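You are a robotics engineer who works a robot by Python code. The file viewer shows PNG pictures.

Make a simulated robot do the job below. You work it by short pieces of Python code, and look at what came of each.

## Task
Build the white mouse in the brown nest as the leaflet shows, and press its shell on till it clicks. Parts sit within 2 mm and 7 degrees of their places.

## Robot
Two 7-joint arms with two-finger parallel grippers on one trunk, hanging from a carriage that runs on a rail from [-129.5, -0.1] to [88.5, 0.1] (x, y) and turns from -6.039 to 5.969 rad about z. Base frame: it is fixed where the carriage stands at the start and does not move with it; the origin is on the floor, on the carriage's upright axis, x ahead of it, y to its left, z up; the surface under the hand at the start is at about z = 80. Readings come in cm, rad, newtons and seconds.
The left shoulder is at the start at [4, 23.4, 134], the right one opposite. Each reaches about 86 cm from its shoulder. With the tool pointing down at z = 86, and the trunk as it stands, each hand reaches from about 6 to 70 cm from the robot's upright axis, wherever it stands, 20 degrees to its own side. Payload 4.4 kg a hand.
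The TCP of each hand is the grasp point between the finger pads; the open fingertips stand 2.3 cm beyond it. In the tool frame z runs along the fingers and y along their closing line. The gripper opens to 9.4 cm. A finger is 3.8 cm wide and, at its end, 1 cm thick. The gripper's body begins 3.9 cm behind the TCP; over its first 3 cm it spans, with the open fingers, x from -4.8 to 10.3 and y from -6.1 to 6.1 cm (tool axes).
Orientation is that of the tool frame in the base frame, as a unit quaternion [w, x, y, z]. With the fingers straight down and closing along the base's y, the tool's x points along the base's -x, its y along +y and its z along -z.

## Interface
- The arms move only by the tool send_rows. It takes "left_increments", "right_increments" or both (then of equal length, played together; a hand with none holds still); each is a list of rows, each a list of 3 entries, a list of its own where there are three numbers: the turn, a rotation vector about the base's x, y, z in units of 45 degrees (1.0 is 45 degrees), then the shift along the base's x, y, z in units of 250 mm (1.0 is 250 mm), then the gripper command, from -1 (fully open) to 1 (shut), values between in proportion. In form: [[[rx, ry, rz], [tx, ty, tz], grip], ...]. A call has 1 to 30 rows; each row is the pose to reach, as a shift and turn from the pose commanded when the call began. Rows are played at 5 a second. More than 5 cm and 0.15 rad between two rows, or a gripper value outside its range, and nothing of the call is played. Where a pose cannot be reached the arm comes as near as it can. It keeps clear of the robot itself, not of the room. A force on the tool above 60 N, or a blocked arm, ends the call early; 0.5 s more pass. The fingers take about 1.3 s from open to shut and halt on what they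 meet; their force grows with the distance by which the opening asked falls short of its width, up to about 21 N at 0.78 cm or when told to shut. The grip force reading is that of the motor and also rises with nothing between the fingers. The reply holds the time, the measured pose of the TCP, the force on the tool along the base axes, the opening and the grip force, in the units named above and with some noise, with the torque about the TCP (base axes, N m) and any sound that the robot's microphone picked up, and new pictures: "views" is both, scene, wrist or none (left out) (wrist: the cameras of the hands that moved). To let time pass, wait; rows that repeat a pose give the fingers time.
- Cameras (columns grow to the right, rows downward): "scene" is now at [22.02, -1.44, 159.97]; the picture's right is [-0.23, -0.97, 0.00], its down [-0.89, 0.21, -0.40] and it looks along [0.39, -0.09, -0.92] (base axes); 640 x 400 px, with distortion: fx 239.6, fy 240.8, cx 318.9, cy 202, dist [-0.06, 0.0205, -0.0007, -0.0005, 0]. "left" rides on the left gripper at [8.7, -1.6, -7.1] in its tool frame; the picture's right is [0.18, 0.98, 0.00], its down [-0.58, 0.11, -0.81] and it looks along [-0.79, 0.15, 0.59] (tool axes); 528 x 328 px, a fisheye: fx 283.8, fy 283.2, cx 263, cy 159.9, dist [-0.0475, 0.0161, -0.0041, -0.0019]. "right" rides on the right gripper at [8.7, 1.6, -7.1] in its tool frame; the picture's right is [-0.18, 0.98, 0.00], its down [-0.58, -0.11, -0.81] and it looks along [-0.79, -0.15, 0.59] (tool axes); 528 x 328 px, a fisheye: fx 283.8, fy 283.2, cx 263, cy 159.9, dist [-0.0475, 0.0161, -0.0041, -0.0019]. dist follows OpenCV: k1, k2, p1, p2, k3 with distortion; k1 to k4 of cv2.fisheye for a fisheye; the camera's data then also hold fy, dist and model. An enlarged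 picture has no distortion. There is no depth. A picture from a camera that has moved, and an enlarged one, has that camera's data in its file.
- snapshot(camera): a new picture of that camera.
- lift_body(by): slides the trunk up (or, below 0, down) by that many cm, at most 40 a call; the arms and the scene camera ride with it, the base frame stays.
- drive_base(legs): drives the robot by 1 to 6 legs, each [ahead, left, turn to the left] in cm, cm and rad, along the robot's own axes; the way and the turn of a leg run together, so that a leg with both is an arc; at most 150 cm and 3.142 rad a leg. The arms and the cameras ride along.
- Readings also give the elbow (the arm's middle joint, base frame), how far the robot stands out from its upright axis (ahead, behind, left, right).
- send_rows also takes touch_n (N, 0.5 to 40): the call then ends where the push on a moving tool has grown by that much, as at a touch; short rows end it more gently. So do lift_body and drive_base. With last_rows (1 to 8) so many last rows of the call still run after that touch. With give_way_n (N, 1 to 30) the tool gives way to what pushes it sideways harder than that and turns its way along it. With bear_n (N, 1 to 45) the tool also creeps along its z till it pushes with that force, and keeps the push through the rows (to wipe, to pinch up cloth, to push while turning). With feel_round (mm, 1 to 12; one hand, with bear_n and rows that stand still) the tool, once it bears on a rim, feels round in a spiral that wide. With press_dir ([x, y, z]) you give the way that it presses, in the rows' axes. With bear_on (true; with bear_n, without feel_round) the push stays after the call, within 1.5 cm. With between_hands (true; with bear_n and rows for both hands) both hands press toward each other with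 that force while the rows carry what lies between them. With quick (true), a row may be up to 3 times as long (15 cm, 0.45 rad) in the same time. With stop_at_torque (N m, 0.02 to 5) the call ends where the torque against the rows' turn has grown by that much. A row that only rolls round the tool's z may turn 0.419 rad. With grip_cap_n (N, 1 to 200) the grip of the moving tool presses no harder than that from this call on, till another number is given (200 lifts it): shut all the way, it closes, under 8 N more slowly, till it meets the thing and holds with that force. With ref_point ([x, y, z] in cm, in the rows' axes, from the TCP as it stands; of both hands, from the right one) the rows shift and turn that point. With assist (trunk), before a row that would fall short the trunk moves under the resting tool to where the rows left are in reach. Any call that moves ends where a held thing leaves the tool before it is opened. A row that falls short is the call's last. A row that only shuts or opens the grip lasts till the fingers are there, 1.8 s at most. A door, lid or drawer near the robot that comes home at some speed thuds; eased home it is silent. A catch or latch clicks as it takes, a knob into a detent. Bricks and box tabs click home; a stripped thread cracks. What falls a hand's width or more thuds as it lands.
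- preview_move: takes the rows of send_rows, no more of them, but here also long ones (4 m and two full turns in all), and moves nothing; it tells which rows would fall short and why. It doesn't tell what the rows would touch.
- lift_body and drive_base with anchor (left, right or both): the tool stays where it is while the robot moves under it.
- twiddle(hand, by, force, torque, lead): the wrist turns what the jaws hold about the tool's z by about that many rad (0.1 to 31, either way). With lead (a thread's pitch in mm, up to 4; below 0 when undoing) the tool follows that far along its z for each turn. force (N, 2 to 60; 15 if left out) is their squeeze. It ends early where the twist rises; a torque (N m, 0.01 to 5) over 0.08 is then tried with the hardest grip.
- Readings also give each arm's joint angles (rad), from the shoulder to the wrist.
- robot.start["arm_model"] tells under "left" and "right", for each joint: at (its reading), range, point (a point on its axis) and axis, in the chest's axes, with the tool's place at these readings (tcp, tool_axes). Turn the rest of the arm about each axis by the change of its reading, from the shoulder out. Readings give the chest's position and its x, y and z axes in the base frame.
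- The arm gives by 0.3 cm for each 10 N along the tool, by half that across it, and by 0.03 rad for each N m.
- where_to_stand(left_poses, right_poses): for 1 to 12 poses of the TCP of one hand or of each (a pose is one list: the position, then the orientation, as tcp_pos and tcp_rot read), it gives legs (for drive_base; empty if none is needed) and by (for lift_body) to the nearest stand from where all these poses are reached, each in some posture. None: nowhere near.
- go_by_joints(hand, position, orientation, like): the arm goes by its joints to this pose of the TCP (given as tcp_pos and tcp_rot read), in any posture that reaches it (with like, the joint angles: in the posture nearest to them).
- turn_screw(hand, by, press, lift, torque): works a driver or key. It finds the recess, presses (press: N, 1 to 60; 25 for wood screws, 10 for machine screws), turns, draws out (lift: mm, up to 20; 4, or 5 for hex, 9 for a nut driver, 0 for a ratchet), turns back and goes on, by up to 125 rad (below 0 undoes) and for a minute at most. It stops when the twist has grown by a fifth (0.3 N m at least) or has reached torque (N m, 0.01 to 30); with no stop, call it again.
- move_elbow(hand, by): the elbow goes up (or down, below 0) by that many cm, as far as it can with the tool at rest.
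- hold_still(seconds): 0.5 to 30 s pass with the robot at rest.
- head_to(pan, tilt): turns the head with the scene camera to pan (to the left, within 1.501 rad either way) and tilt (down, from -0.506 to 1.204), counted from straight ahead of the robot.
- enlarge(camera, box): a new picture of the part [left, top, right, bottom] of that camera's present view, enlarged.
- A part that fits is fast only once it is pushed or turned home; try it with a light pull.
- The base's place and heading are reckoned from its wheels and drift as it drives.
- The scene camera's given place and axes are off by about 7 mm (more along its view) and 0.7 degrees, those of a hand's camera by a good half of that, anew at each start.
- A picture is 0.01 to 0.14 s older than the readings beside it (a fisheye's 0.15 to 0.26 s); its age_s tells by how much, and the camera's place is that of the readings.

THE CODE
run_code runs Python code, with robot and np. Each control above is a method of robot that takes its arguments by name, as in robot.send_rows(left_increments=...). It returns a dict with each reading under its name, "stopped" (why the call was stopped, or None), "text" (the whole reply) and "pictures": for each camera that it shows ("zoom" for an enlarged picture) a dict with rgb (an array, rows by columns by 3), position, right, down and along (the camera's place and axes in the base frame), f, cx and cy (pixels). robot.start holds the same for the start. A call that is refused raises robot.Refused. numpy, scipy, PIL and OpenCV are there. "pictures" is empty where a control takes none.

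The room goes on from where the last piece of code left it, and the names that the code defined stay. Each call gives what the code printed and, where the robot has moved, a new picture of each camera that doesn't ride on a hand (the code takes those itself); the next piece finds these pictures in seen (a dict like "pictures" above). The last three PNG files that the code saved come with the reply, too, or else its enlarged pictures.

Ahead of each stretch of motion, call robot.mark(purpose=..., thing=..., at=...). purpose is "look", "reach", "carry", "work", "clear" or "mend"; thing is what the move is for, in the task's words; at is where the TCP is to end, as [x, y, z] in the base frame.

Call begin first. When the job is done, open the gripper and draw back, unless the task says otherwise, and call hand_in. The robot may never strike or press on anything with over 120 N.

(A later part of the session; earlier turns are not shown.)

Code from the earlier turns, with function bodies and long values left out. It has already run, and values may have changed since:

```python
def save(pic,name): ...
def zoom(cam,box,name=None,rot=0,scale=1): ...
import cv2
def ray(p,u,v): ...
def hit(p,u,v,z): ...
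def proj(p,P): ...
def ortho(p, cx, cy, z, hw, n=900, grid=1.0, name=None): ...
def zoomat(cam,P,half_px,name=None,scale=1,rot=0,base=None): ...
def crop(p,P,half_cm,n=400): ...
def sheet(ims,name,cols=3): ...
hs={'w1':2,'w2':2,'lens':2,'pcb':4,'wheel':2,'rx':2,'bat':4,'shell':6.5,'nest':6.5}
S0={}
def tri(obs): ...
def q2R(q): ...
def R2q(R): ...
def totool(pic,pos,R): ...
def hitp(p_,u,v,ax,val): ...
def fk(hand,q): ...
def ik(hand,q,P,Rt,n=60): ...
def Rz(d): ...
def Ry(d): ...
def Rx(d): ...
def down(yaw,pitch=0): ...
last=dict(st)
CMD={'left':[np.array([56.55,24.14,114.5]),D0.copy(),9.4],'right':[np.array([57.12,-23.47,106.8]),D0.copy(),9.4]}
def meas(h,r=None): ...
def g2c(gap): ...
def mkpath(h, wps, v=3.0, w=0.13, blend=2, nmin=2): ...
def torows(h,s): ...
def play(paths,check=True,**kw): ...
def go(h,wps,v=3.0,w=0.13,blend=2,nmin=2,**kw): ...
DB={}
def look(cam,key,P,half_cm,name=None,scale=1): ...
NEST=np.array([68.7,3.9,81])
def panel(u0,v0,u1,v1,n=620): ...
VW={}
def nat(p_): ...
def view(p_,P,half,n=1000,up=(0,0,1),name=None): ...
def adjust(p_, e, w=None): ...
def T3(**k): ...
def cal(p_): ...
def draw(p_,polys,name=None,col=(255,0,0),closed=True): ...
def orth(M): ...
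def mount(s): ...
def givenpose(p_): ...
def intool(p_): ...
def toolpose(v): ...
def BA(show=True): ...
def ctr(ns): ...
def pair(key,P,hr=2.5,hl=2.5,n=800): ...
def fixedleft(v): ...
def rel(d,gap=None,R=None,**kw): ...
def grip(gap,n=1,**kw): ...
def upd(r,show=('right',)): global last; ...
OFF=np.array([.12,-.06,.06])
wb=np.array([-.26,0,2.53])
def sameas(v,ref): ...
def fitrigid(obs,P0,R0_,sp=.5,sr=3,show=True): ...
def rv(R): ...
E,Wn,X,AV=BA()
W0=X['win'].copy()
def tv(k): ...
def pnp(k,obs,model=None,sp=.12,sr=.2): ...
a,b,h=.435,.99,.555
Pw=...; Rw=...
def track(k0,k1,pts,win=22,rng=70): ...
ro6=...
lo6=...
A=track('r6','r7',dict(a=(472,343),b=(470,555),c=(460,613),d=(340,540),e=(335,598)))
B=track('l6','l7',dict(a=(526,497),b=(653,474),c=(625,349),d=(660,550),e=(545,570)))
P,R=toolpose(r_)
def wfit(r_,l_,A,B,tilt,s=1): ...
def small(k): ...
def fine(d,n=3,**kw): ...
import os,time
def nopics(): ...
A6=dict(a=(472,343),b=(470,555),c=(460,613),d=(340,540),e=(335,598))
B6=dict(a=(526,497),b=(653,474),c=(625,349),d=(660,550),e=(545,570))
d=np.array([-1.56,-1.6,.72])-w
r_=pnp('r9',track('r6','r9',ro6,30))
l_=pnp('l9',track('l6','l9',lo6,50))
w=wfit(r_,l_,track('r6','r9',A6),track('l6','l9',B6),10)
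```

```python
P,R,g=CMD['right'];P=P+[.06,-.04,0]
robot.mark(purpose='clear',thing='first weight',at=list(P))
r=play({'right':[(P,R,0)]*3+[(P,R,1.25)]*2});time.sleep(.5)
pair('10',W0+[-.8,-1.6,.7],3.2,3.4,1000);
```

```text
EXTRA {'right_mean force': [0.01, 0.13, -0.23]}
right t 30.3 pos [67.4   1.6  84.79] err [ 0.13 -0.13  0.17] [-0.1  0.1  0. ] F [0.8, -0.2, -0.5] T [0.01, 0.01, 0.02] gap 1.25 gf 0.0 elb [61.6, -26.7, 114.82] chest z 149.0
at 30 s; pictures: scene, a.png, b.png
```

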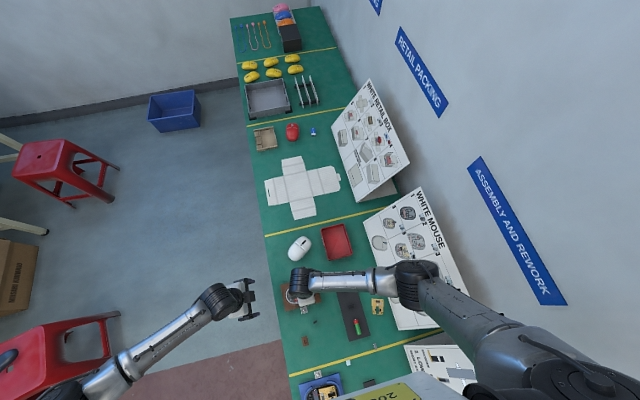

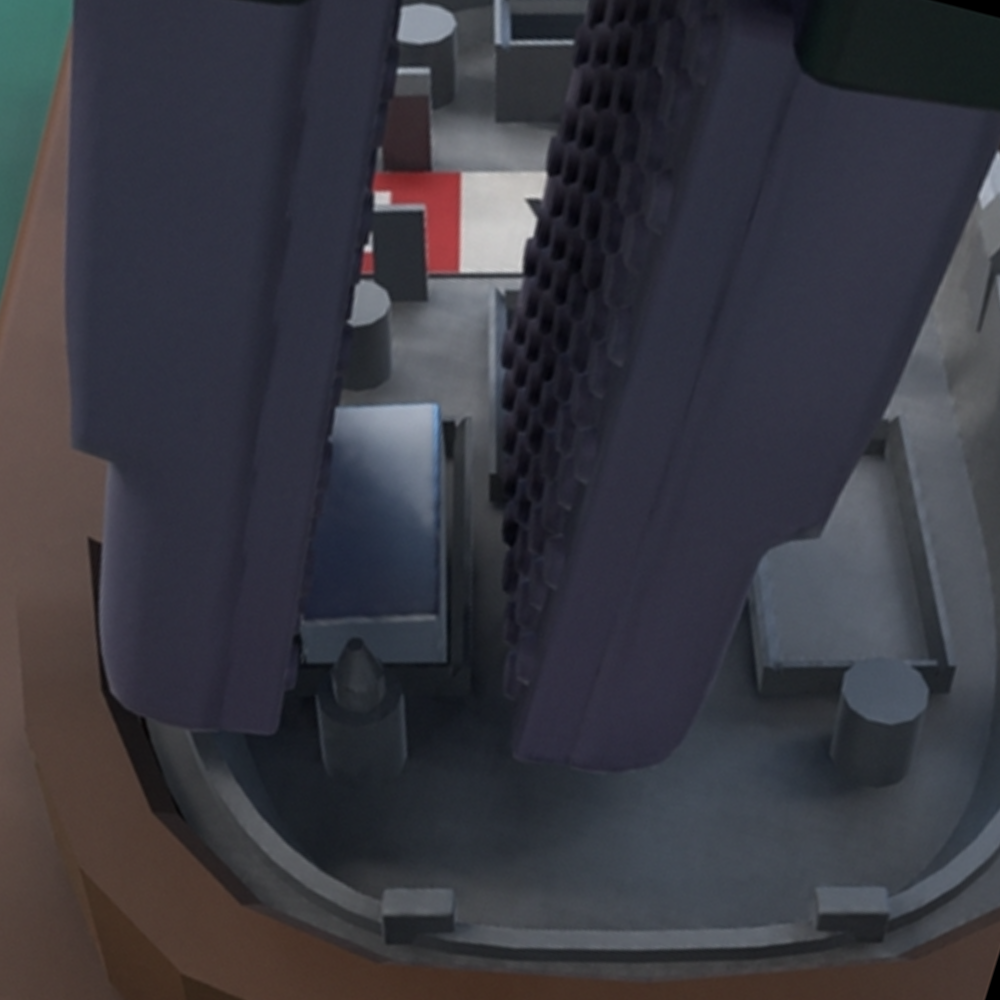

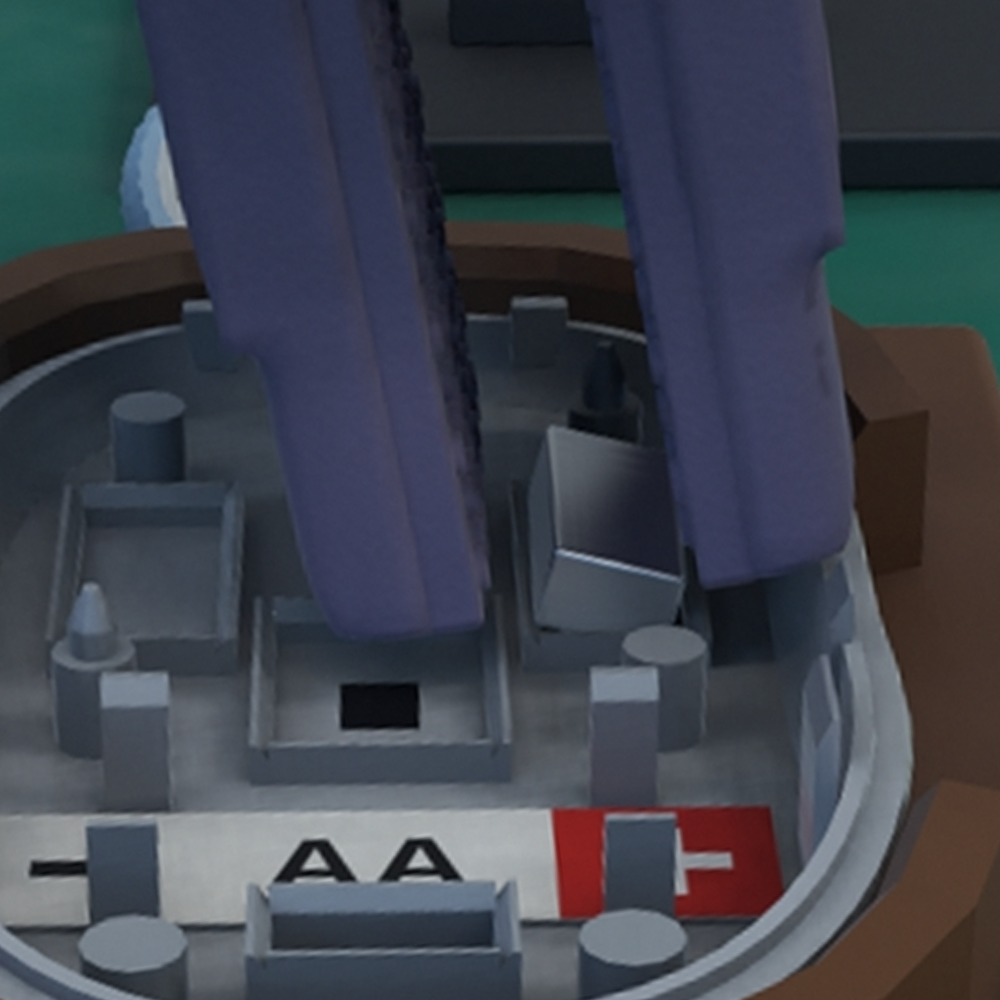

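```python
time.sleep(1)
s_=robot.snapshot(camera='left');print(s_['text'],s_['taken'],s_['pictures']['left']['age_s'])
pair('10',W0+[-1.4,-1.6,.4],2,2,1000);small('10')
```

```text
taken  0.208
at 30 s; pictures: a.png
```

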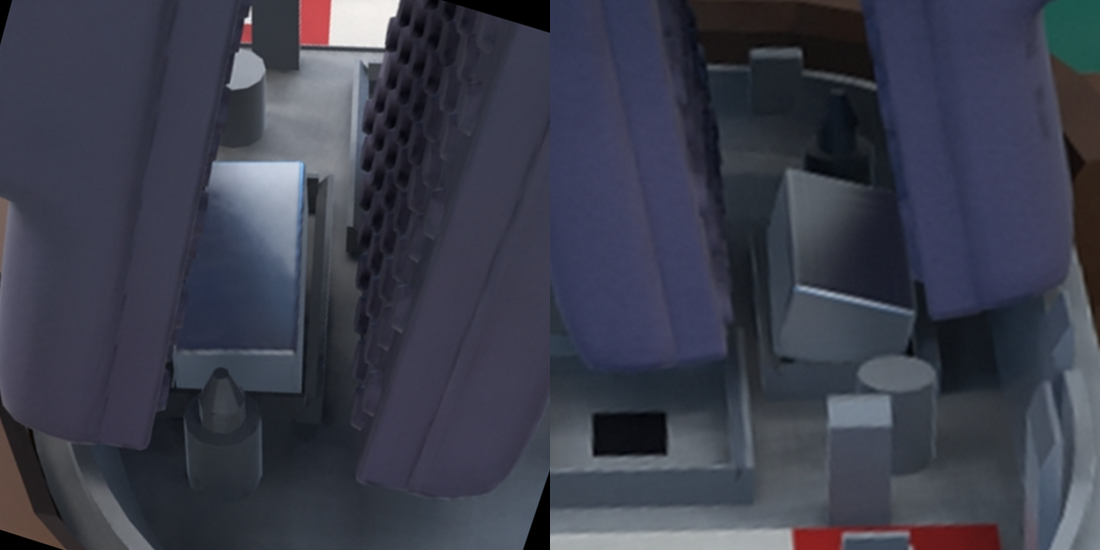

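```python
def simelbow(seq,q=None,show=True):
    q=np.array(last['right_joint angles']) if q is None else q;C=np.array(last['chest position'])
    for P,R in seq:
        q,e=ik('right',q,np.array(P)-C,R,300)
        if show: print(np.round(P,1),q.round(2),(fk('right',q)[2][3]+C).round(1),round(e,4))
    return q
def swivel(q,ang):
    p0,R0_,_,_=fk('right',q);q=np.array(q,float)
    for _ in range(20):
        p_,R_,pts,axs=fk('right',q);J=np.array([np.r_[np.cross(axs[i],p_-pts[i])/100,axs[i]] for i in range(7)]).T
        n=np.linalg.svd(J)[2][-1];n*=np.sign(n[2]);q,_=ik('right',q+n*ang/20/n[2],p0,R0_)
    return q
seq2=[([45,-17.5,82.3],down(0)),([70,2,84.7],Ry(-10)@down(90)),([42,-7,82.3],down(0)),([68.5,3,85],down(90)),([57.5,-22.5,82.2],down(-20)),([68.5,2,85],down(90)),([70,-6.5,83],down(90)),([68.5,1,85],down(0)),([57.5,1,83],down(110)),([68.5,7.4,85],down(180)),([52,-13,83],down(0)),([68.5,5.5,85],down(180)),([84,1,83],down(125))]
for s in (0,.35,.7):
    q=swivel(last['right_joint angles'],s);print('swivel',s,q.round(2),fk('right',q)[2][3]+last['chest position']);simelbow(seq2,q)
for k in S0: S0[k]['cam']='scene';S0[k]['t']=0.0
ims=[ortho(cal(S0['w2']),45.2,-17.5,80.26,2,400,.5),ortho(cal(S0['lens']),42.5,-7,80.0,2,400,.5),ortho(cal(S0['w1']),50.6,9.9,80.26,2,400,.5)]
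nopics();sheet(ims,'a.png',3)
```

```text
swivel 0 [ 0.43  0.16 -1.51  1.3   0.65 -1.25 -0.31] [ 61.67  -26.495 115.007]
[ 45.  -17.5  82.3] [-0.34  0.6  -1.1   1.71 -0.07 -1.03  1.23] [ 36.3 -42.3 117.9] 0.0
[70.   2.  84.7] [ 0.41  0.17 -1.56  1.35  0.25 -1.19 -0.11] [ 60.8 -26.8 114.6] 0.0
[42.  -7.  82.3] [-0.35  0.37 -1.18  1.6  -0.21 -1.14  1.29] [ 34.8 -34.4 114.8] 0.0
[68.5  3.  85. ] [ 0.42  0.15 -1.54  1.33  0.45 -1.23 -0.2 ] [ 61.3 -25.9 114.8] 0.0
[ 57.5 -22.5  82.2] [-0.23  0.61 -0.88  1.66  0.21 -1.04  1.26] [ 40.6 -43.1 117.4] 0.0
[68.5  2.  85. ] [ 0.42  0.17 -1.54  1.35  0.46 -1.22 -0.2 ] [ 61.4 -26.8 114.9] 0.0
[70.  -6.5 83. ] [ 0.43  0.34 -1.54  1.39  0.49 -1.12 -0.27] [ 61.1 -33.1 116. ] 0.0
[68.5  1.  85. ] [ 0.13  0.12 -1.07  1.37  0.17 -1.33  1.03] [ 52.1 -25.2 112. ] 0.0
[57.5  1.  83. ] [ 0.36  0.21 -1.77  1.45  0.34 -1.19 -0.27] [ 58.6 -28.2 113.9] 0.0
[68.5  7.4 85. ] [ 0.72 -0.03 -2.03  1.21  0.78 -1.03 -1.45] [ 69.4 -19.4 119.9] 0.0
[ 52 -13  83] [-0.17  0.52 -1.16  1.69  0.04 -1.15  1.19] [ 41.4 -39.4 115.3] 0.0
[68.5  5.5 85. ] [ 0.74  0.01 -2.06  1.26  0.77 -1.01 -1.43] [ 70.1 -21.  120.3] 0.0
[84  1 83] [ 0.71 -0.02 -1.74  0.77  0.96 -0.92 -1.1 ] [ 70.  -19.6 120.4] 0.0
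swivel 0.35 [ 0.21  0.11 -1.16  1.3   0.41 -1.38 -0.53] [ 55.176 -24.827 112.599]
[ 45.  -17.5  82.3] [-0.62  0.4  -0.65  1.71 -0.12 -0.99  0.8 ] [ 27.5 -36.2 118.8] 0.0
[70.   2.  84.7] [ 0.18  0.13 -1.21  1.35  0.06 -1.23 -0.38] [ 53.8 -25.5 112.3] 0.0
[42.  -7.  82.3] [-0.6   0.21 -0.78  1.61 -0.33 -1.05  0.93] [ 26.7 -29.1 117.2] 0.0
[68.5  3.  85. ] [ 0.2   0.1  -1.19  1.33  0.23 -1.31 -0.45] [ 54.6 -24.4 112.4] 0.0
[ 57.5 -22.5  82.2] [-0.46  0.35 -0.42  1.66  0.11 -1.11  0.83] [ 32.8 -35.1 115.8] 0.0
[68.5  2.  85. ] [ 0.21  0.13 -1.2   1.35  0.25 -1.31 -0.44] [ 54.7 -25.4 112.5] 0.0
[70.  -6.5 83. ] [ 0.2   0.29 -1.16  1.39  0.32 -1.22 -0.52] [ 54.4 -31.5 113.3] 0.0
[68.5  1.  85. ] [-0.07 -0.04 -0.72  1.37 -0.08 -1.34  0.74] [ 45.7 -20.  111.6] 0.0
[57.5  1.  83. ] [ 0.12  0.21 -1.42  1.45  0.16 -1.26 -0.55] [ 51.  -28.3 112.1] 0.0
[68.5  7.4 85. ] [ 0.52  0.03 -1.7   1.21  0.56 -1.17 -1.66] [ 64.3 -21.3 116.3] 0.0
[ 52 -13  83] [-0.44  0.34 -0.73  1.69 -0.07 -1.15  0.81] [ 32.7 -33.8 115.4] 0.0
[68.5  5.5 85. ] [ 0.54  0.07 -1.72  1.26  0.57 -1.17 -1.64] [ 64.7 -23.2 116.4] 0.0
[84  1 83] [ 0.58 -0.02 -1.37  0.77  0.66 -1.03 -1.24] [ 66.8 -19.5 118. ] 0.0
swivel 0.7 [ 0.02 -0.01 -0.81  1.3   0.14 -1.45 -0.79] [ 48.98 -20.64 111.65]
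[ 45.  -17.5  82.3] [-0.78  0.07 -0.24  1.71 -0.15 -0.94  0.31] [ 21.8 -25.3 120.2] 0.0
[70.   2.  84.7] [-0.03  0.01 -0.85  1.35 -0.16 -1.22 -0.67] [ 47.  -21.3 111.5] 0.0
[42.  -7.  82.3] [-0.79 -0.07 -0.4   1.61 -0.41 -0.91  0.5 ] [ 21.6 -19.7 120.6] 0.0
[68.5  3.  85. ] [ 0.   -0.02 -0.85  1.33 -0.01 -1.34 -0.72] [ 48.1 -20.3 111.6] 0.0
[ 57.5 -22.5  82.2] [-0.54 -0.   -0.02  1.66 -0.02 -1.13  0.37] [ 29.5 -23.2 115.2] 0.0
[68.5  2.  85. ] [ 0.    0.01 -0.85  1.35  0.   -1.34 -0.72] [ 48.  -21.3 111.5] 0.0
[70.  -6.5 83. ] [-0.01  0.16 -0.79  1.39  0.11 -1.28 -0.81] [ 47.9 -27.1 111.6] 0.0
[68.5  1.  85. ] [-0.21 -0.27 -0.37  1.37 -0.34 -1.28  0.43] [ 41.3 -12.5 113.4] 0.0
[57.5  1.  83. ] [-0.13  0.12 -1.04  1.45 -0.05 -1.28 -0.86] [ 42.8 -25.4 111.6] 0.0
[68.5  7.4 85. ] [ 0.31  0.02 -1.36  1.21  0.32 -1.28 -1.89] [ 58.1 -21.  113.5] 0.0
[ 52 -13  83] [-0.63  0.01 -0.31  1.69 -0.19 -1.09  0.35] [ 26.4 -23.  116.9] 0.0
[68.5  5.5 85. ] [-0.25 -0.4   0.04  1.34 -0.7  -1.15  3.  ] [ 40.6  -8.9 114.8] 0.03
[84  1 83] [ 1.27 -0.4   2.47  2.24 -1.07 -0.64  3.  ] [ 78.9 -10.6 136.3] 0.03
at 30 s; pictures: a.png
```

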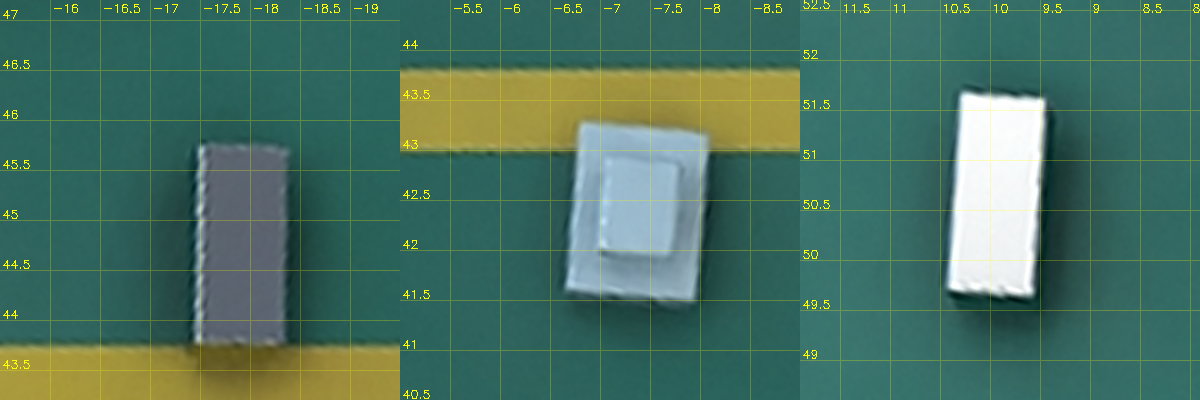

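```python
def go(h,wps,v=3.0,w=0.13,blend=2,nmin=2,hold=0,**kw):
    s=mkpath(h,wps,v,w,blend,nmin);return play({h:s+[s[-1]]*hold},**kw)
Rg=down(-1);Pg=np.array([44.75,-17.92,80.26+2.3])+Rg@[.3,0,0]-OFF
robot.mark(purpose='reach',thing='second weight',at=list(Pg))
P0=CMD['right'][0]
r=go('right',[(P0+[.3,0,3],None,1.25),([62,-3,89],down(60),2.0)],v=2.5)
pair('11',W0+[0,-1.2,.4],0,3.2,800)
r=upd(robot.move_elbow(hand='right',by=-2.0));print(last['right_joint angles'])
simelbow(seq2[:5]);
```

```text
right t 32.4 pos [62.1  -3.18 88.98] err [ 0.1  -0.18 -0.02] [0.2 0.1 0. ] F [0.6, 0.8, 0.7] T [0.02, -0.04, -0.02] gap 1.96 gf 0.1 elb [54.75, -33.79, 113.74] chest z 149.0
right t 33.5 pos [62.07 -3.09 89.22] err [ 0.07 -0.09  0.22] [0. 0. 0.] F [-0.2, -0.8, -0.1] T [-0.02, 0.02, -0.03] gap 1.96 gf 0.0 elb [49.01, -31.79, 112.34] chest z 149.03
[0.04, 0.305, -1.155, 1.707, 0.162, -1.442, 0.101]
[ 45.  -17.5  82.3] [-0.53  0.49 -0.81  1.71 -0.1  -1.01  0.97] [ 30.6 -39.  118.5] 0.0
[70.   2.  84.7] [ 0.26  0.16 -1.33  1.35  0.13 -1.22 -0.28] [ 56.3 -26.2 113. ] 0.0
[42.  -7.  82.3] [-0.52  0.28 -0.92  1.6  -0.29 -1.09  1.06] [ 29.4 -31.4 116.2] 0.0
[68.5  3.  85. ] [ 0.28  0.13 -1.32  1.32  0.31 -1.29 -0.36] [ 57.  -25.2 113.2] 0.0
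[ 57.5 -22.5  82.2] [-0.39  0.46 -0.58  1.66  0.15 -1.09  0.99] [ 35.3 -38.5 116.3] 0.0
at 33 s; pictures: scene, b.png
```

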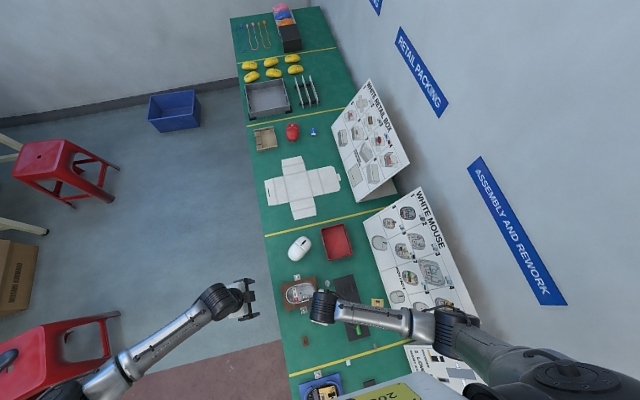

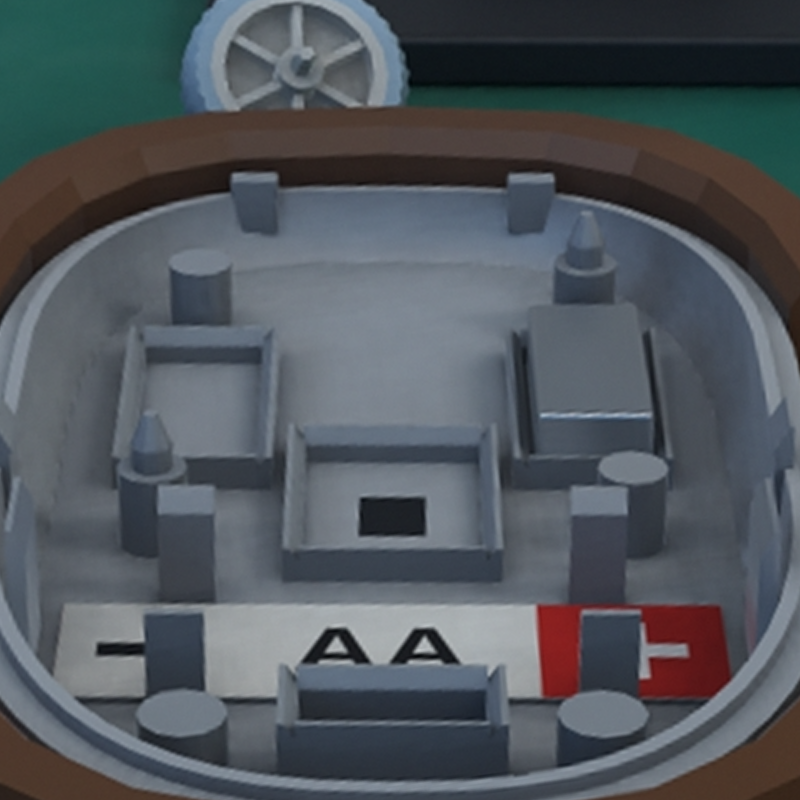

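```python
PW={'pcb':[57,-22.8,80],'wheel':[69.3,-6.8,80.7],'rx':[57.2,.8,80.7],'bat':[52.2,-13.3,81],'shell':[83.8,.7,81],'lens':[42.37,-7.37,80],'w2':[44.75,-17.92,80]}
for k in ['wheel','rx','shell']: look('right','r11_'+k,PW[k],hs[k]+.7)
for k in ['wheel','rx','shell','pcb']: look('left','l11_'+k,PW[k],hs[k]+.7)
r=go('right',[([49,-12.5,88],down(12),2.0)],v=2.5,hold=1)
print(last['right_joint angles'],last['stands out']);simelbow(seq2[:5])
for k in ['pcb','bat','wheel','rx']: look('right','r12_'+k,PW[k],hs[k]+.7)
nopics();sheet([view(DB[k],PW[k.split('_')[1]],hs[k.split('_')[1]],500)['rgb'] for k in ['r11_wheel','r12_wheel','r12_pcb','l11_pcb','r11_rx','r12_rx'] if k in DB],'a.png',3)
```

```text
right t 35.6 pos [ 49.28 -12.48  88.15] err [0.28 0.02 0.15] [0.1 0.1 0.3] F [-0.3, -0.1, -0.4] T [0.0, 0.03, -0.01] gap 1.96 gf 0.1 elb [33.51, -38.14, 117.25] chest z 149.03
[-0.436, 0.468, -0.897, 1.895, -0.077, -1.271, 0.784] [34.4, 16.4, 56.3, 46.0]
[ 45.  -17.5  82.3] [-0.53  0.49 -0.81  1.71 -0.1  -1.01  0.96] [ 30.5 -39.  118.5] 0.0
[70.   2.  84.7] [ 0.26  0.15 -1.33  1.35  0.13 -1.22 -0.28] [ 56.3 -26.2 113. ] 0.0
[42.  -7.  82.3] [-0.52  0.28 -0.92  1.6  -0.29 -1.09  1.06] [ 29.4 -31.4 116.2] 0.0
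[68.5  3.  85. ] [ 0.28  0.13 -1.31  1.32  0.31 -1.29 -0.36] [ 57.  -25.2 113.1] 0.0
[ 57.5 -22.5  82.2] [-0.39  0.46 -0.58  1.66  0.15 -1.09  0.99] [ 35.3 -38.5 116.3] 0.0
at 36 s; pictures: scene, a.png
```

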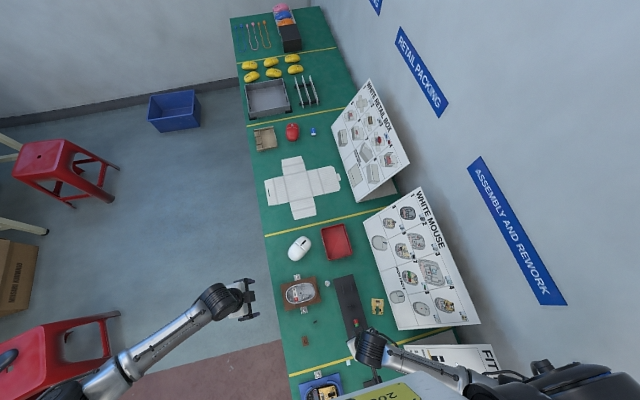

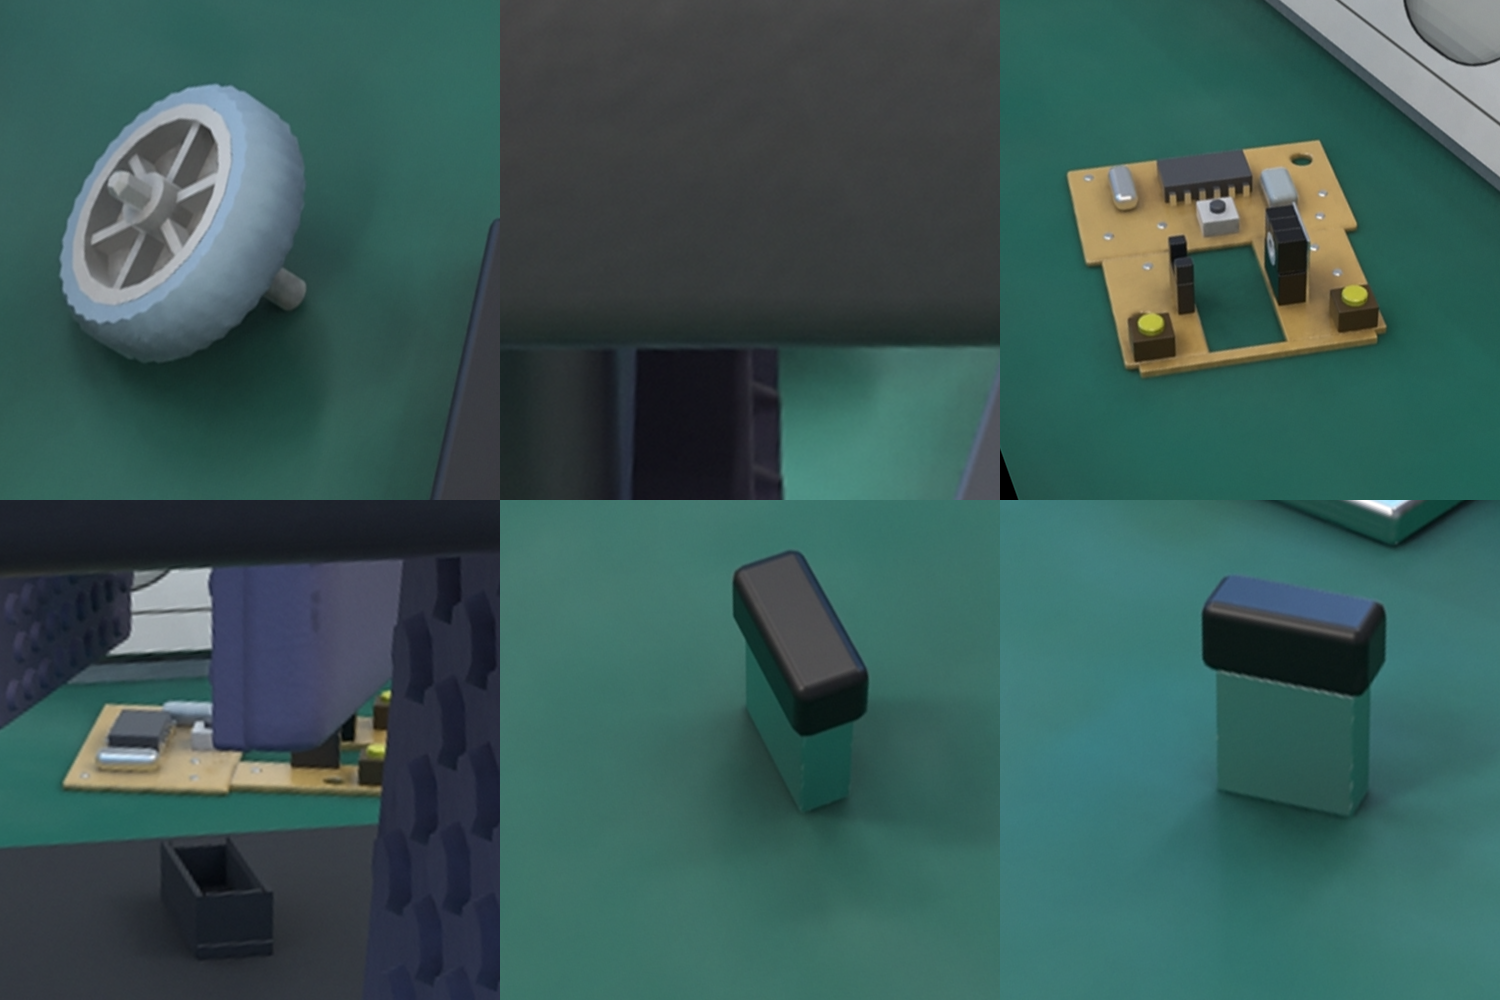

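```python
for s in(-.1,.15,.3): q=swivel(last['right_joint angles'],s);print(s,fk('right',q)[2][3]+last['chest position'])
r=upd(robot.move_elbow(hand='right',by=2.0));print(last['stands out'])
q=simelbow(seq2[:1]);assert (fk('right',q)[2][3]+last['chest position'])[1]>-37
look('right','r13_w2',PW['w2'],2.5);look('right','r13_lens',PW['lens'],2.5);look('right','r13_pcb',PW['pcb'],3.6)
OFF=np.array([.14,-.06,.08])
Pg=np.array([44.75,-17.92,80.26+2.3])+Rg@[.3,0,0]-OFF
r=go('right',[(Pg+[0,0,2],Rg,2.0),(Pg,Rg,2.0)],v=2,hold=2);print(last['stands out'])
nopics();pair('14',np.array([44.75,-17.92,80.26]),2.2,0,800);
```

```text
-0.1 [ 35.441 -39.568 116.74 ]
0.15 [ 29.748 -35.474 117.319]
0.3 [ 26.569 -31.895 117.956]
right t 36.9 pos [ 49.28 -12.5   88.15] err [0.28 0.   0.15] [0.1 0.1 0.4] F [0.0, 0.4, -1.0] T [0.02, 0.01, 0.01] gap 1.96 gf 0.0 elb [25.08, -29.08, 118.52] chest z 149.05
[34.4, 25.3, 56.3, 36.0]
[ 45.  -17.5  82.3] [-0.74  0.2  -0.38  1.71 -0.14 -0.96  0.5 ] [ 23.3 -29.7 119.7] 0.0
out of view r13_lens 365.42753923698547 -49.65495667604432
EXTRA {'right_mean force': [-0.07, 0.21, -0.14]}
right t 38.7 pos [ 44.44 -17.88  82.54] err [ 0.13 -0.03  0.06] [-0.  -0.1  0.4] F [0.4, -0.6, 0.6] T [-0.02, 0.0, -0.01] gap 1.96 gf 0.1 elb [23.12, -29.99, 120.22] chest z 149.05
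[34.4, 27.5, 56.3, 36.9]
at 39 s; pictures: scene, a.png
```

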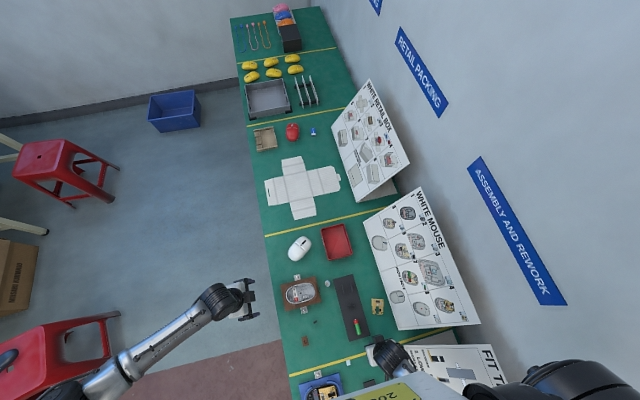

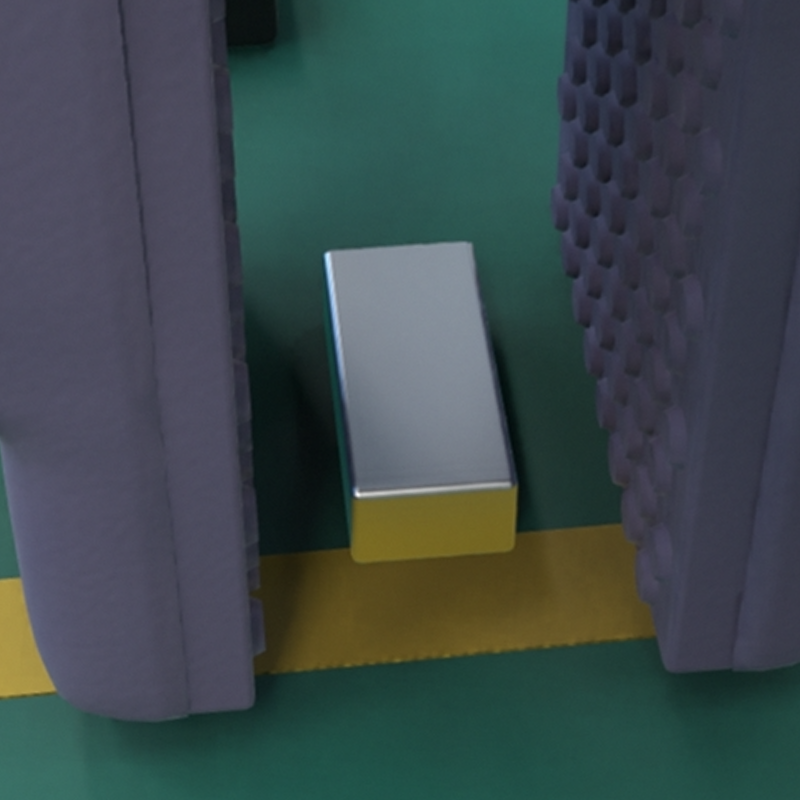

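```python
def wtool(k,uv):
    v=tv(k);aa,bb,hh=.44,1.0,.56
    M=[[-bb,aa,-hh],[-bb,-aa,-hh],[bb,aa,-hh],[bb,-aa,-hh],[bb,aa,0],[bb,-aa,0]]
    P,R=fitrigid([(v,u,m) for u,m in zip(uv,M)],wb,np.eye(3),sr=.3);print(k,P,rv(R));return P
wtool('r3',[(306,316),(454,305),(340,562),(501,548),(340,628),(501,613)])
wtool('r14',[(323,251),(473,240),(352,498),(518,485),(352,565),(517,551)])
for k in('r3','r4','r14'): print(toolpose(adjust(VW[k],E['right']))[0])
a_,b_,_,_=fk('right',last['right_joint angles']);print(a_+last['chest position'],fk('right',DB['r4']['q'])[0]+DB['r4']['chest'])
```

```text
res [ 1.2 -0.7 -1.8 -1.4  0.6 -0.1  0.2 -0.4  2.4  0.9 -2.7  1.6]
r3 [-0.24  -0.025  2.792] [0.02 0.22 0.16]
res [ 0.6 -1.7 -1.9 -0.9  1.8 -0.8 -0.7 -0.3  3.2  1.1 -3.2  2.6]
r14 [-0.24  -0.003  2.561] [0.13 0.27 0.22]
[50.318  9.96  82.457]
[50.469  9.919 82.261]
[ 44.494 -18.013  82.567]
[ 44.407 -17.909  82.647] [50.292  9.925 82.352]
at 39 s; pictures: none, as the robot has not moved
```

```python
r=grip(0,1,grip_cap_n=6)
assert .7<last['right_finger_gap']<1
wb=np.array([-.2,0,2.52]);OFF=np.array([.05,-.05,.06])
Rp=Ry(-10)@down(90)
Pp=W0+[1.56,-1.6,1.05]-Rp@wb-OFF
robot.mark(purpose='carry',thing='second weight',at=list(Pp+[0,0,-.5]))
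P0=CMD['right'][0]
r=go('right',[(P0+[0,0,6],None,None),(Pp+[0,0,3],Rp,None),(Pp,Rp,None)],v=2.5,hold=2);print(last['right_joint angles'])
pair('15',W0+[.8,-1.6,.7],3.2,3.4,1000);
```

```text
EXTRA {'right_mean force': [-0.03, 0.04, 0.13]}
right t 40.1 pos [ 44.43 -17.87  82.53] err [ 0.12 -0.02  0.05] [-0.  -0.1  0.4] F [0.3, -0.2, 0.9] T [0.02, -0.03, -0.01] gap 0.88 gf 6.7 elb [23.12, -29.99, 120.22] chest z 149.05
EXTRA {'right_mean force': [0.1, 0.14, -0.1]}
right t 44.4 pos [69.55  1.6  85.16] err [ 0.06 -0.12  0.08] [ 0.2  0.3 -0.1] F [0.2, 0.8, 0.3] T [-0.01, -0.01, 0.0] gap 0.88 gf 7.3 elb [49.05, -23.73, 111.57] chest z 149.05
[0.03, 0.075, -0.972, 1.389, -0.075, -1.244, -0.576]
at 44 s; pictures: scene, a.png, b.png
```

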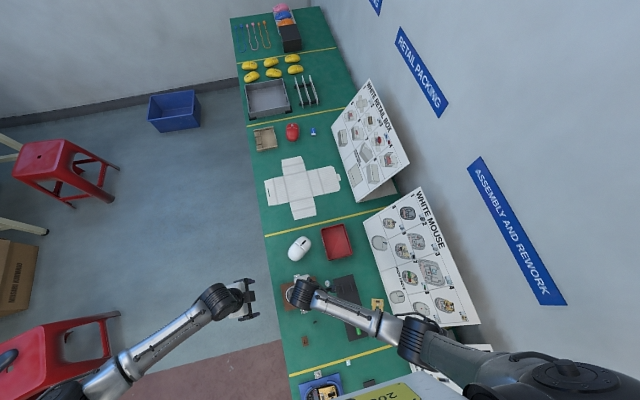

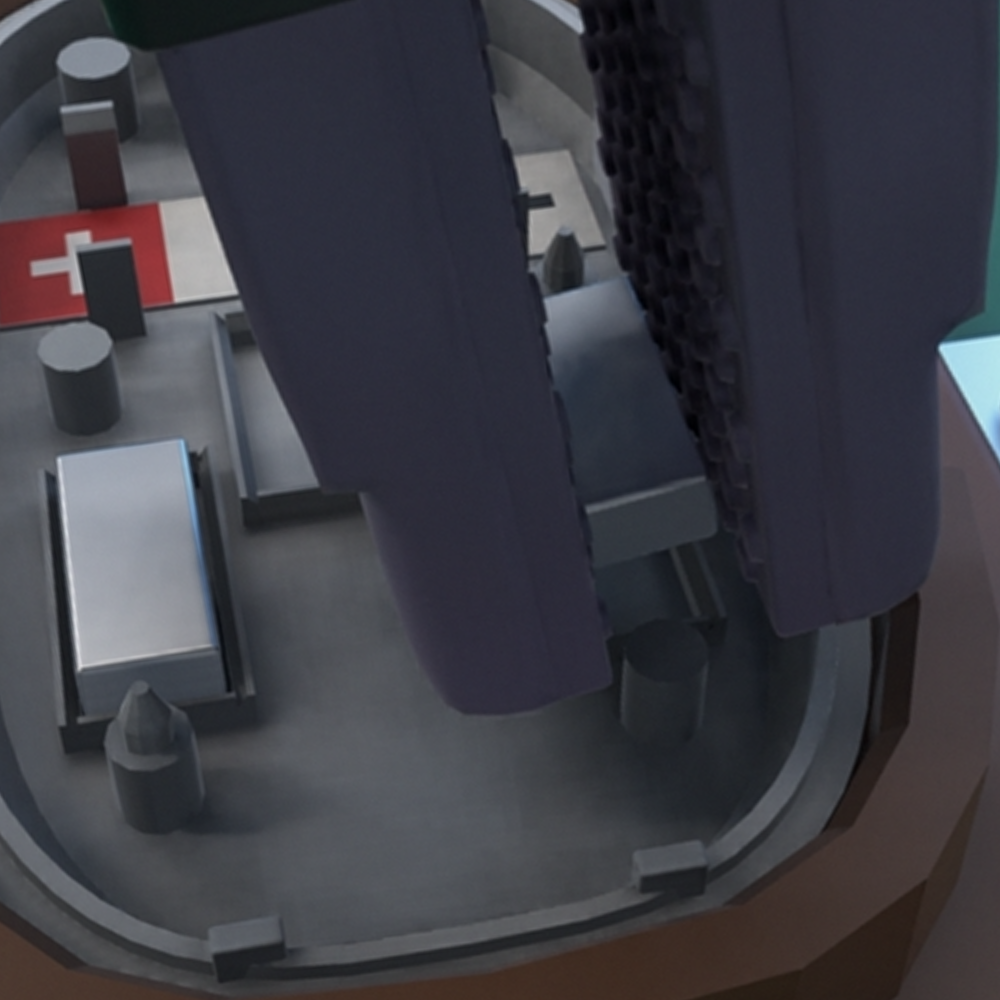

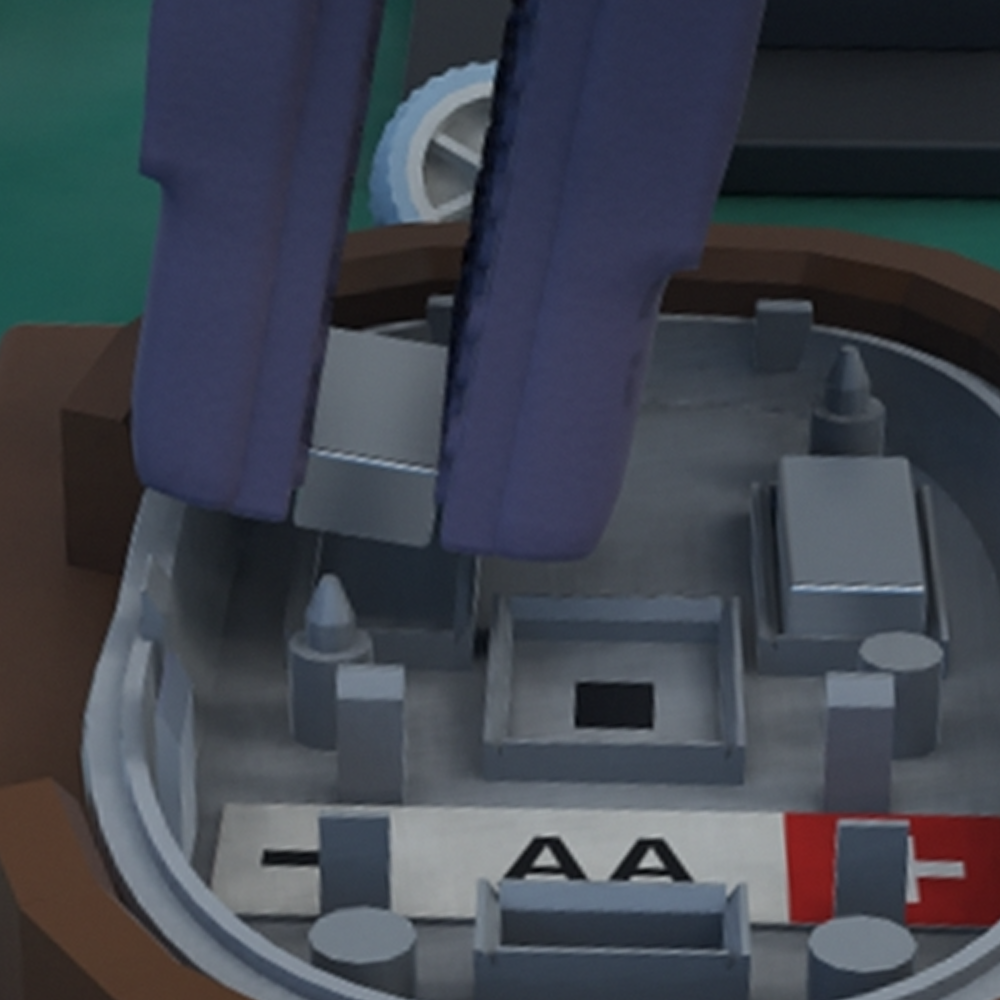

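```python
ro15=dict(tailM=(94,58),postMT=(75,347),pinMN=(140,687),pinPT=(564,232),redT=(159,202),redN=(174,302),labPT=(570,150),hookP=(668,858),hookM=(245,935),postPN=(664,652))
lo15=dict(win=(615,705),pinPT=(331,577),pinMN=(849,348),postMT=(901,651),tailP=(363,933),tailM=(862,942),labPN=(225,803),redN=(785,813),hookM=(784,306))
r_=pnp('r15',ro15);l_=pnp('l15',lo15)
A15=dict(a=(627,277),b=(706,476),c=(718,534),d=(590,505),e=(598,569));B15=dict(a=(307,449),b=(435,471),c=(400,339),d=(300,525),e=(425,546))
w=wfit(r_,l_,A15,B15,-10)
d=np.array([1.565,-1.6,.6])-w;print(d);assert np.abs(d).max()<.6
fine(d,4)
pair('16',W0+[.8,-1.6,.7],3.2,3.4,1000);small('16')
r_=pnp('r16',track('r15','r16',ro15,25));l_=pnp('l16',track('l15','l16',lo15,45))
w=wfit(r_,l_,track('r15','r16',A15),track('l15','l16',B15,rng=85),-10)
```

```text
r15 pnp res [ 0.7 -0.7  1.1 -0.1 -1.2  1.7  1.6 -0.1 -0.2  0.9  0.3 -0.6 -3.4  0.3  0.4  0.2 -0.4 -0.8  0.9 -0.7] [ 0.096 -0.134 -0.055] [-0.098 -0.014  0.216]
l15 pnp res [-0.6 -1.2 -1.7  0.1  0.6  0.6 -0.1  0.1  0.5  0.3  0.8  0.7  0.5  0.2 -0.3 -1.5  0.3  0.8] [-0.056  0.001  0.029] [0.083 0.04  0.105]
off [ 0.139 -0.176 -0.052]
res [ 1.6 -1.7  1.6 -0.4 -1.8  0.3  3.  -1.9  1.7  0.1 -0.2  1.8 -0.6 -1.3]
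weight [ 1.661 -1.637  0.861] [ -0.06 -10.05  -0.14] in tool [-0.28  -0.01   2.599]
[-0.096  0.037 -0.261]
EXTRA {'right_mean force': [-0.14, 0.31, -0.02]}
right t 45.3 pos [69.54  1.7  84.96] err [ 0.14 -0.05  0.14] [ 0.2  0.3 -0.1] F [0.7, 0.5, 0.9] T [0.0, 0.04, -0.04] gap 0.88 gf 6.8 elb [48.92, -23.68, 111.57] chest z 149.05
lost tailM 0.88
lost labPT 0.77
lost postPN 0.74
{'postMT': (-3, 10), 'pinMN': (1, 10), 'pinPT': (0, 8), 'redT': (-4, 10), 'redN': (-4, 10), 'hookP': (13, 9), 'hookM': (7, 13)}
r16 pnp res [ 0.6 -0.3  0.6  2.2  1.7 -1.3 -1.7  1.2  0.3 -0.5 -0.9 -0.2 -0.4 -1.1] [ 0.044 -0.014 -0.128] [-0.019 -0.186  0.029]
lost pinPT 0.83
{'win': (0, 1), 'pinMN': (0, 1), 'postMT': (0, 1), 'tailP': (0, 1), 'tailM': (0, 1), 'labPN': (0, 2), 'redN': (0, 1), 'hookM': (0, 1)}
l16 pnp res [-0.8 -1.   0.3  0.5 -0.1 -0.   0.   0.7  0.9  0.6 -0.  -0.1 -0.3 -1.5  0.   0.8] [-0.068 -0.02   0.004] [ 0.048 -0.024  0.093]
lost c 0.89
lost e 0.79
{'a': (-13, 20), 'b': (-12, 20), 'd': (-12, 19)}
lost c 0.87
lost d 0.89
{'a': (16, 32), 'b': (15, 33), 'e': (15, 32)}
off [ 0.137 -0.145  0.049]
res [-0.4 -0.  -1.  -1.5  1.9 -1.   0.5  1.2 -0.4]
weight [ 1.558 -1.564  0.686] [-0.47 -9.52 -0.36] in tool [-0.285  0.002  2.613]
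at 45 s; pictures: scene, a.png
```

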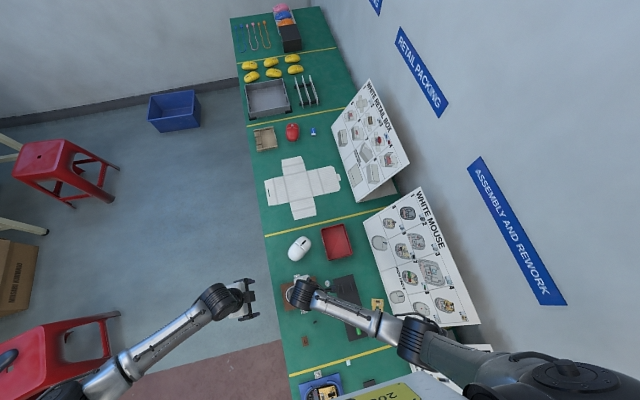

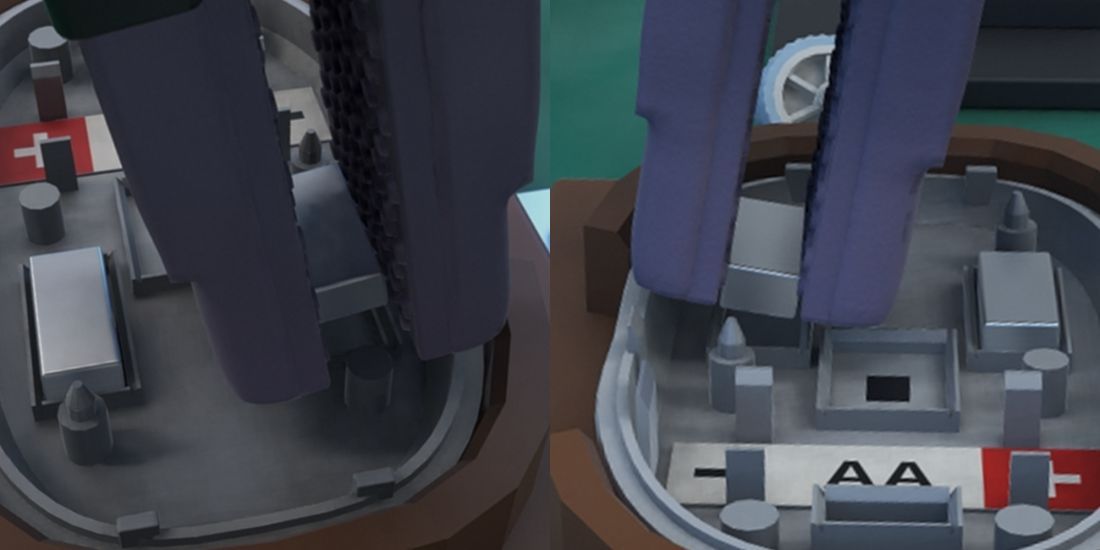

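```python
P,R,g=CMD['right'];P=P+[0,-.02,-.15]
r=play({'right':[(P,R,0)]*4})
robot.mark(purpose='clear',thing='second weight',at=list(P))
r=play({'right':[(P,R,1.27)]*4})
nopics();pair('17',W0+[.8,-1.6,.5],0,2.8,600)
```

```text
EXTRA {'right_mean force': [-0.31, -0.09, -0.3]}
right t 46.2 pos [69.51  1.65 84.77] err [ 0.11 -0.08  0.1 ] [ 0.2  0.3 -0.1] F [1.0, 0.6, 0.6] T [-0.03, 0.01, -0.04] gap 0.88 gf 7.2 elb [48.66, -23.49, 111.65] chest z 149.05
EXTRA {'right_mean force': [0.03, 0.0, -0.23]}
right t 47.4 pos [69.52  1.65 84.77] err [ 0.12 -0.08  0.1 ] [0.4 0.4 0.5] F [-0.6, -0.6, 0.0] T [-0.02, 0.0, 0.01] gap 1.26 gf 0.1 elb [48.78, -23.78, 111.34] chest z 149.05
at 47 s; pictures: scene, b.png
```

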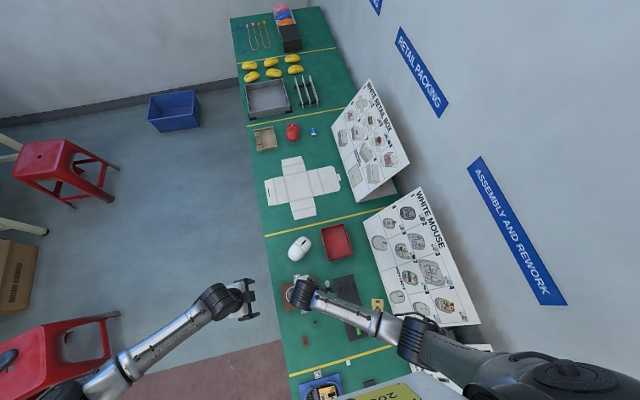

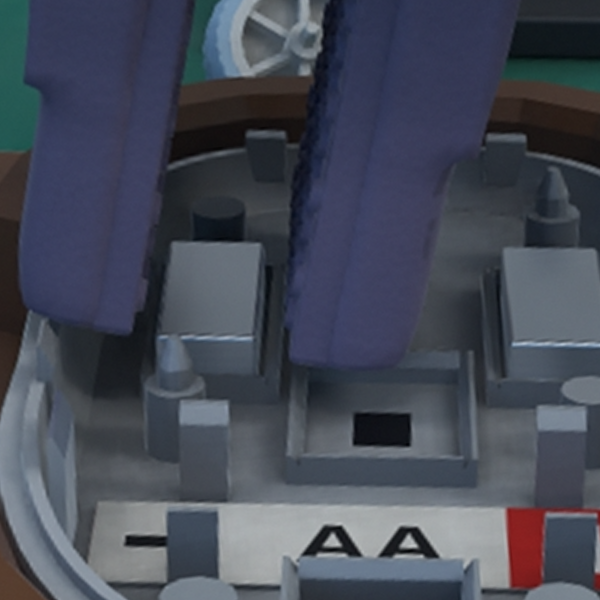

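```python
OFF=np.array([.13,-.05,.08]);Rg=down(-5.3)
Pg=np.array([42.37,-7.37,80.45+2.3])+Rg@[.85,0,0]-OFF
robot.mark(purpose='reach',thing='lens',at=list(Pg+[0,0,-.4]))
P0=CMD['right'][0]
r=go('right',[(P0+[-.5,0,3.5],None,1.27),(Pg+[0,0,5],Rg,2.0),(Pg,Rg,2.0)],v=2.7,hold=2)
nopics();pair('18',np.array([42.37,-7.37,80.0]),2.2,3,800)
look('left','l18_nest',NEST,3.8);look('scene','s18_nest',NEST,5)
save(view(DB['l2_fing'],[42.4,-7.5,80.2],1.8,600),'c.png')
```

```text
EXTRA {'right_mean force': [-0.24, 0.28, -0.16]}
right t 51.7 pos [41.49 -7.23 82.8 ] err [0.1  0.01 0.13] [ 0.2 -0.4  0.4] F [-0.6, -0.1, 0.1] T [0.01, 0.01, 0.01] gap 2.05 gf 0.1 elb [22.09, -22.79, 120.02] chest z 149.01
at 52 s; pictures: scene, a.png, b.png, c.png
```

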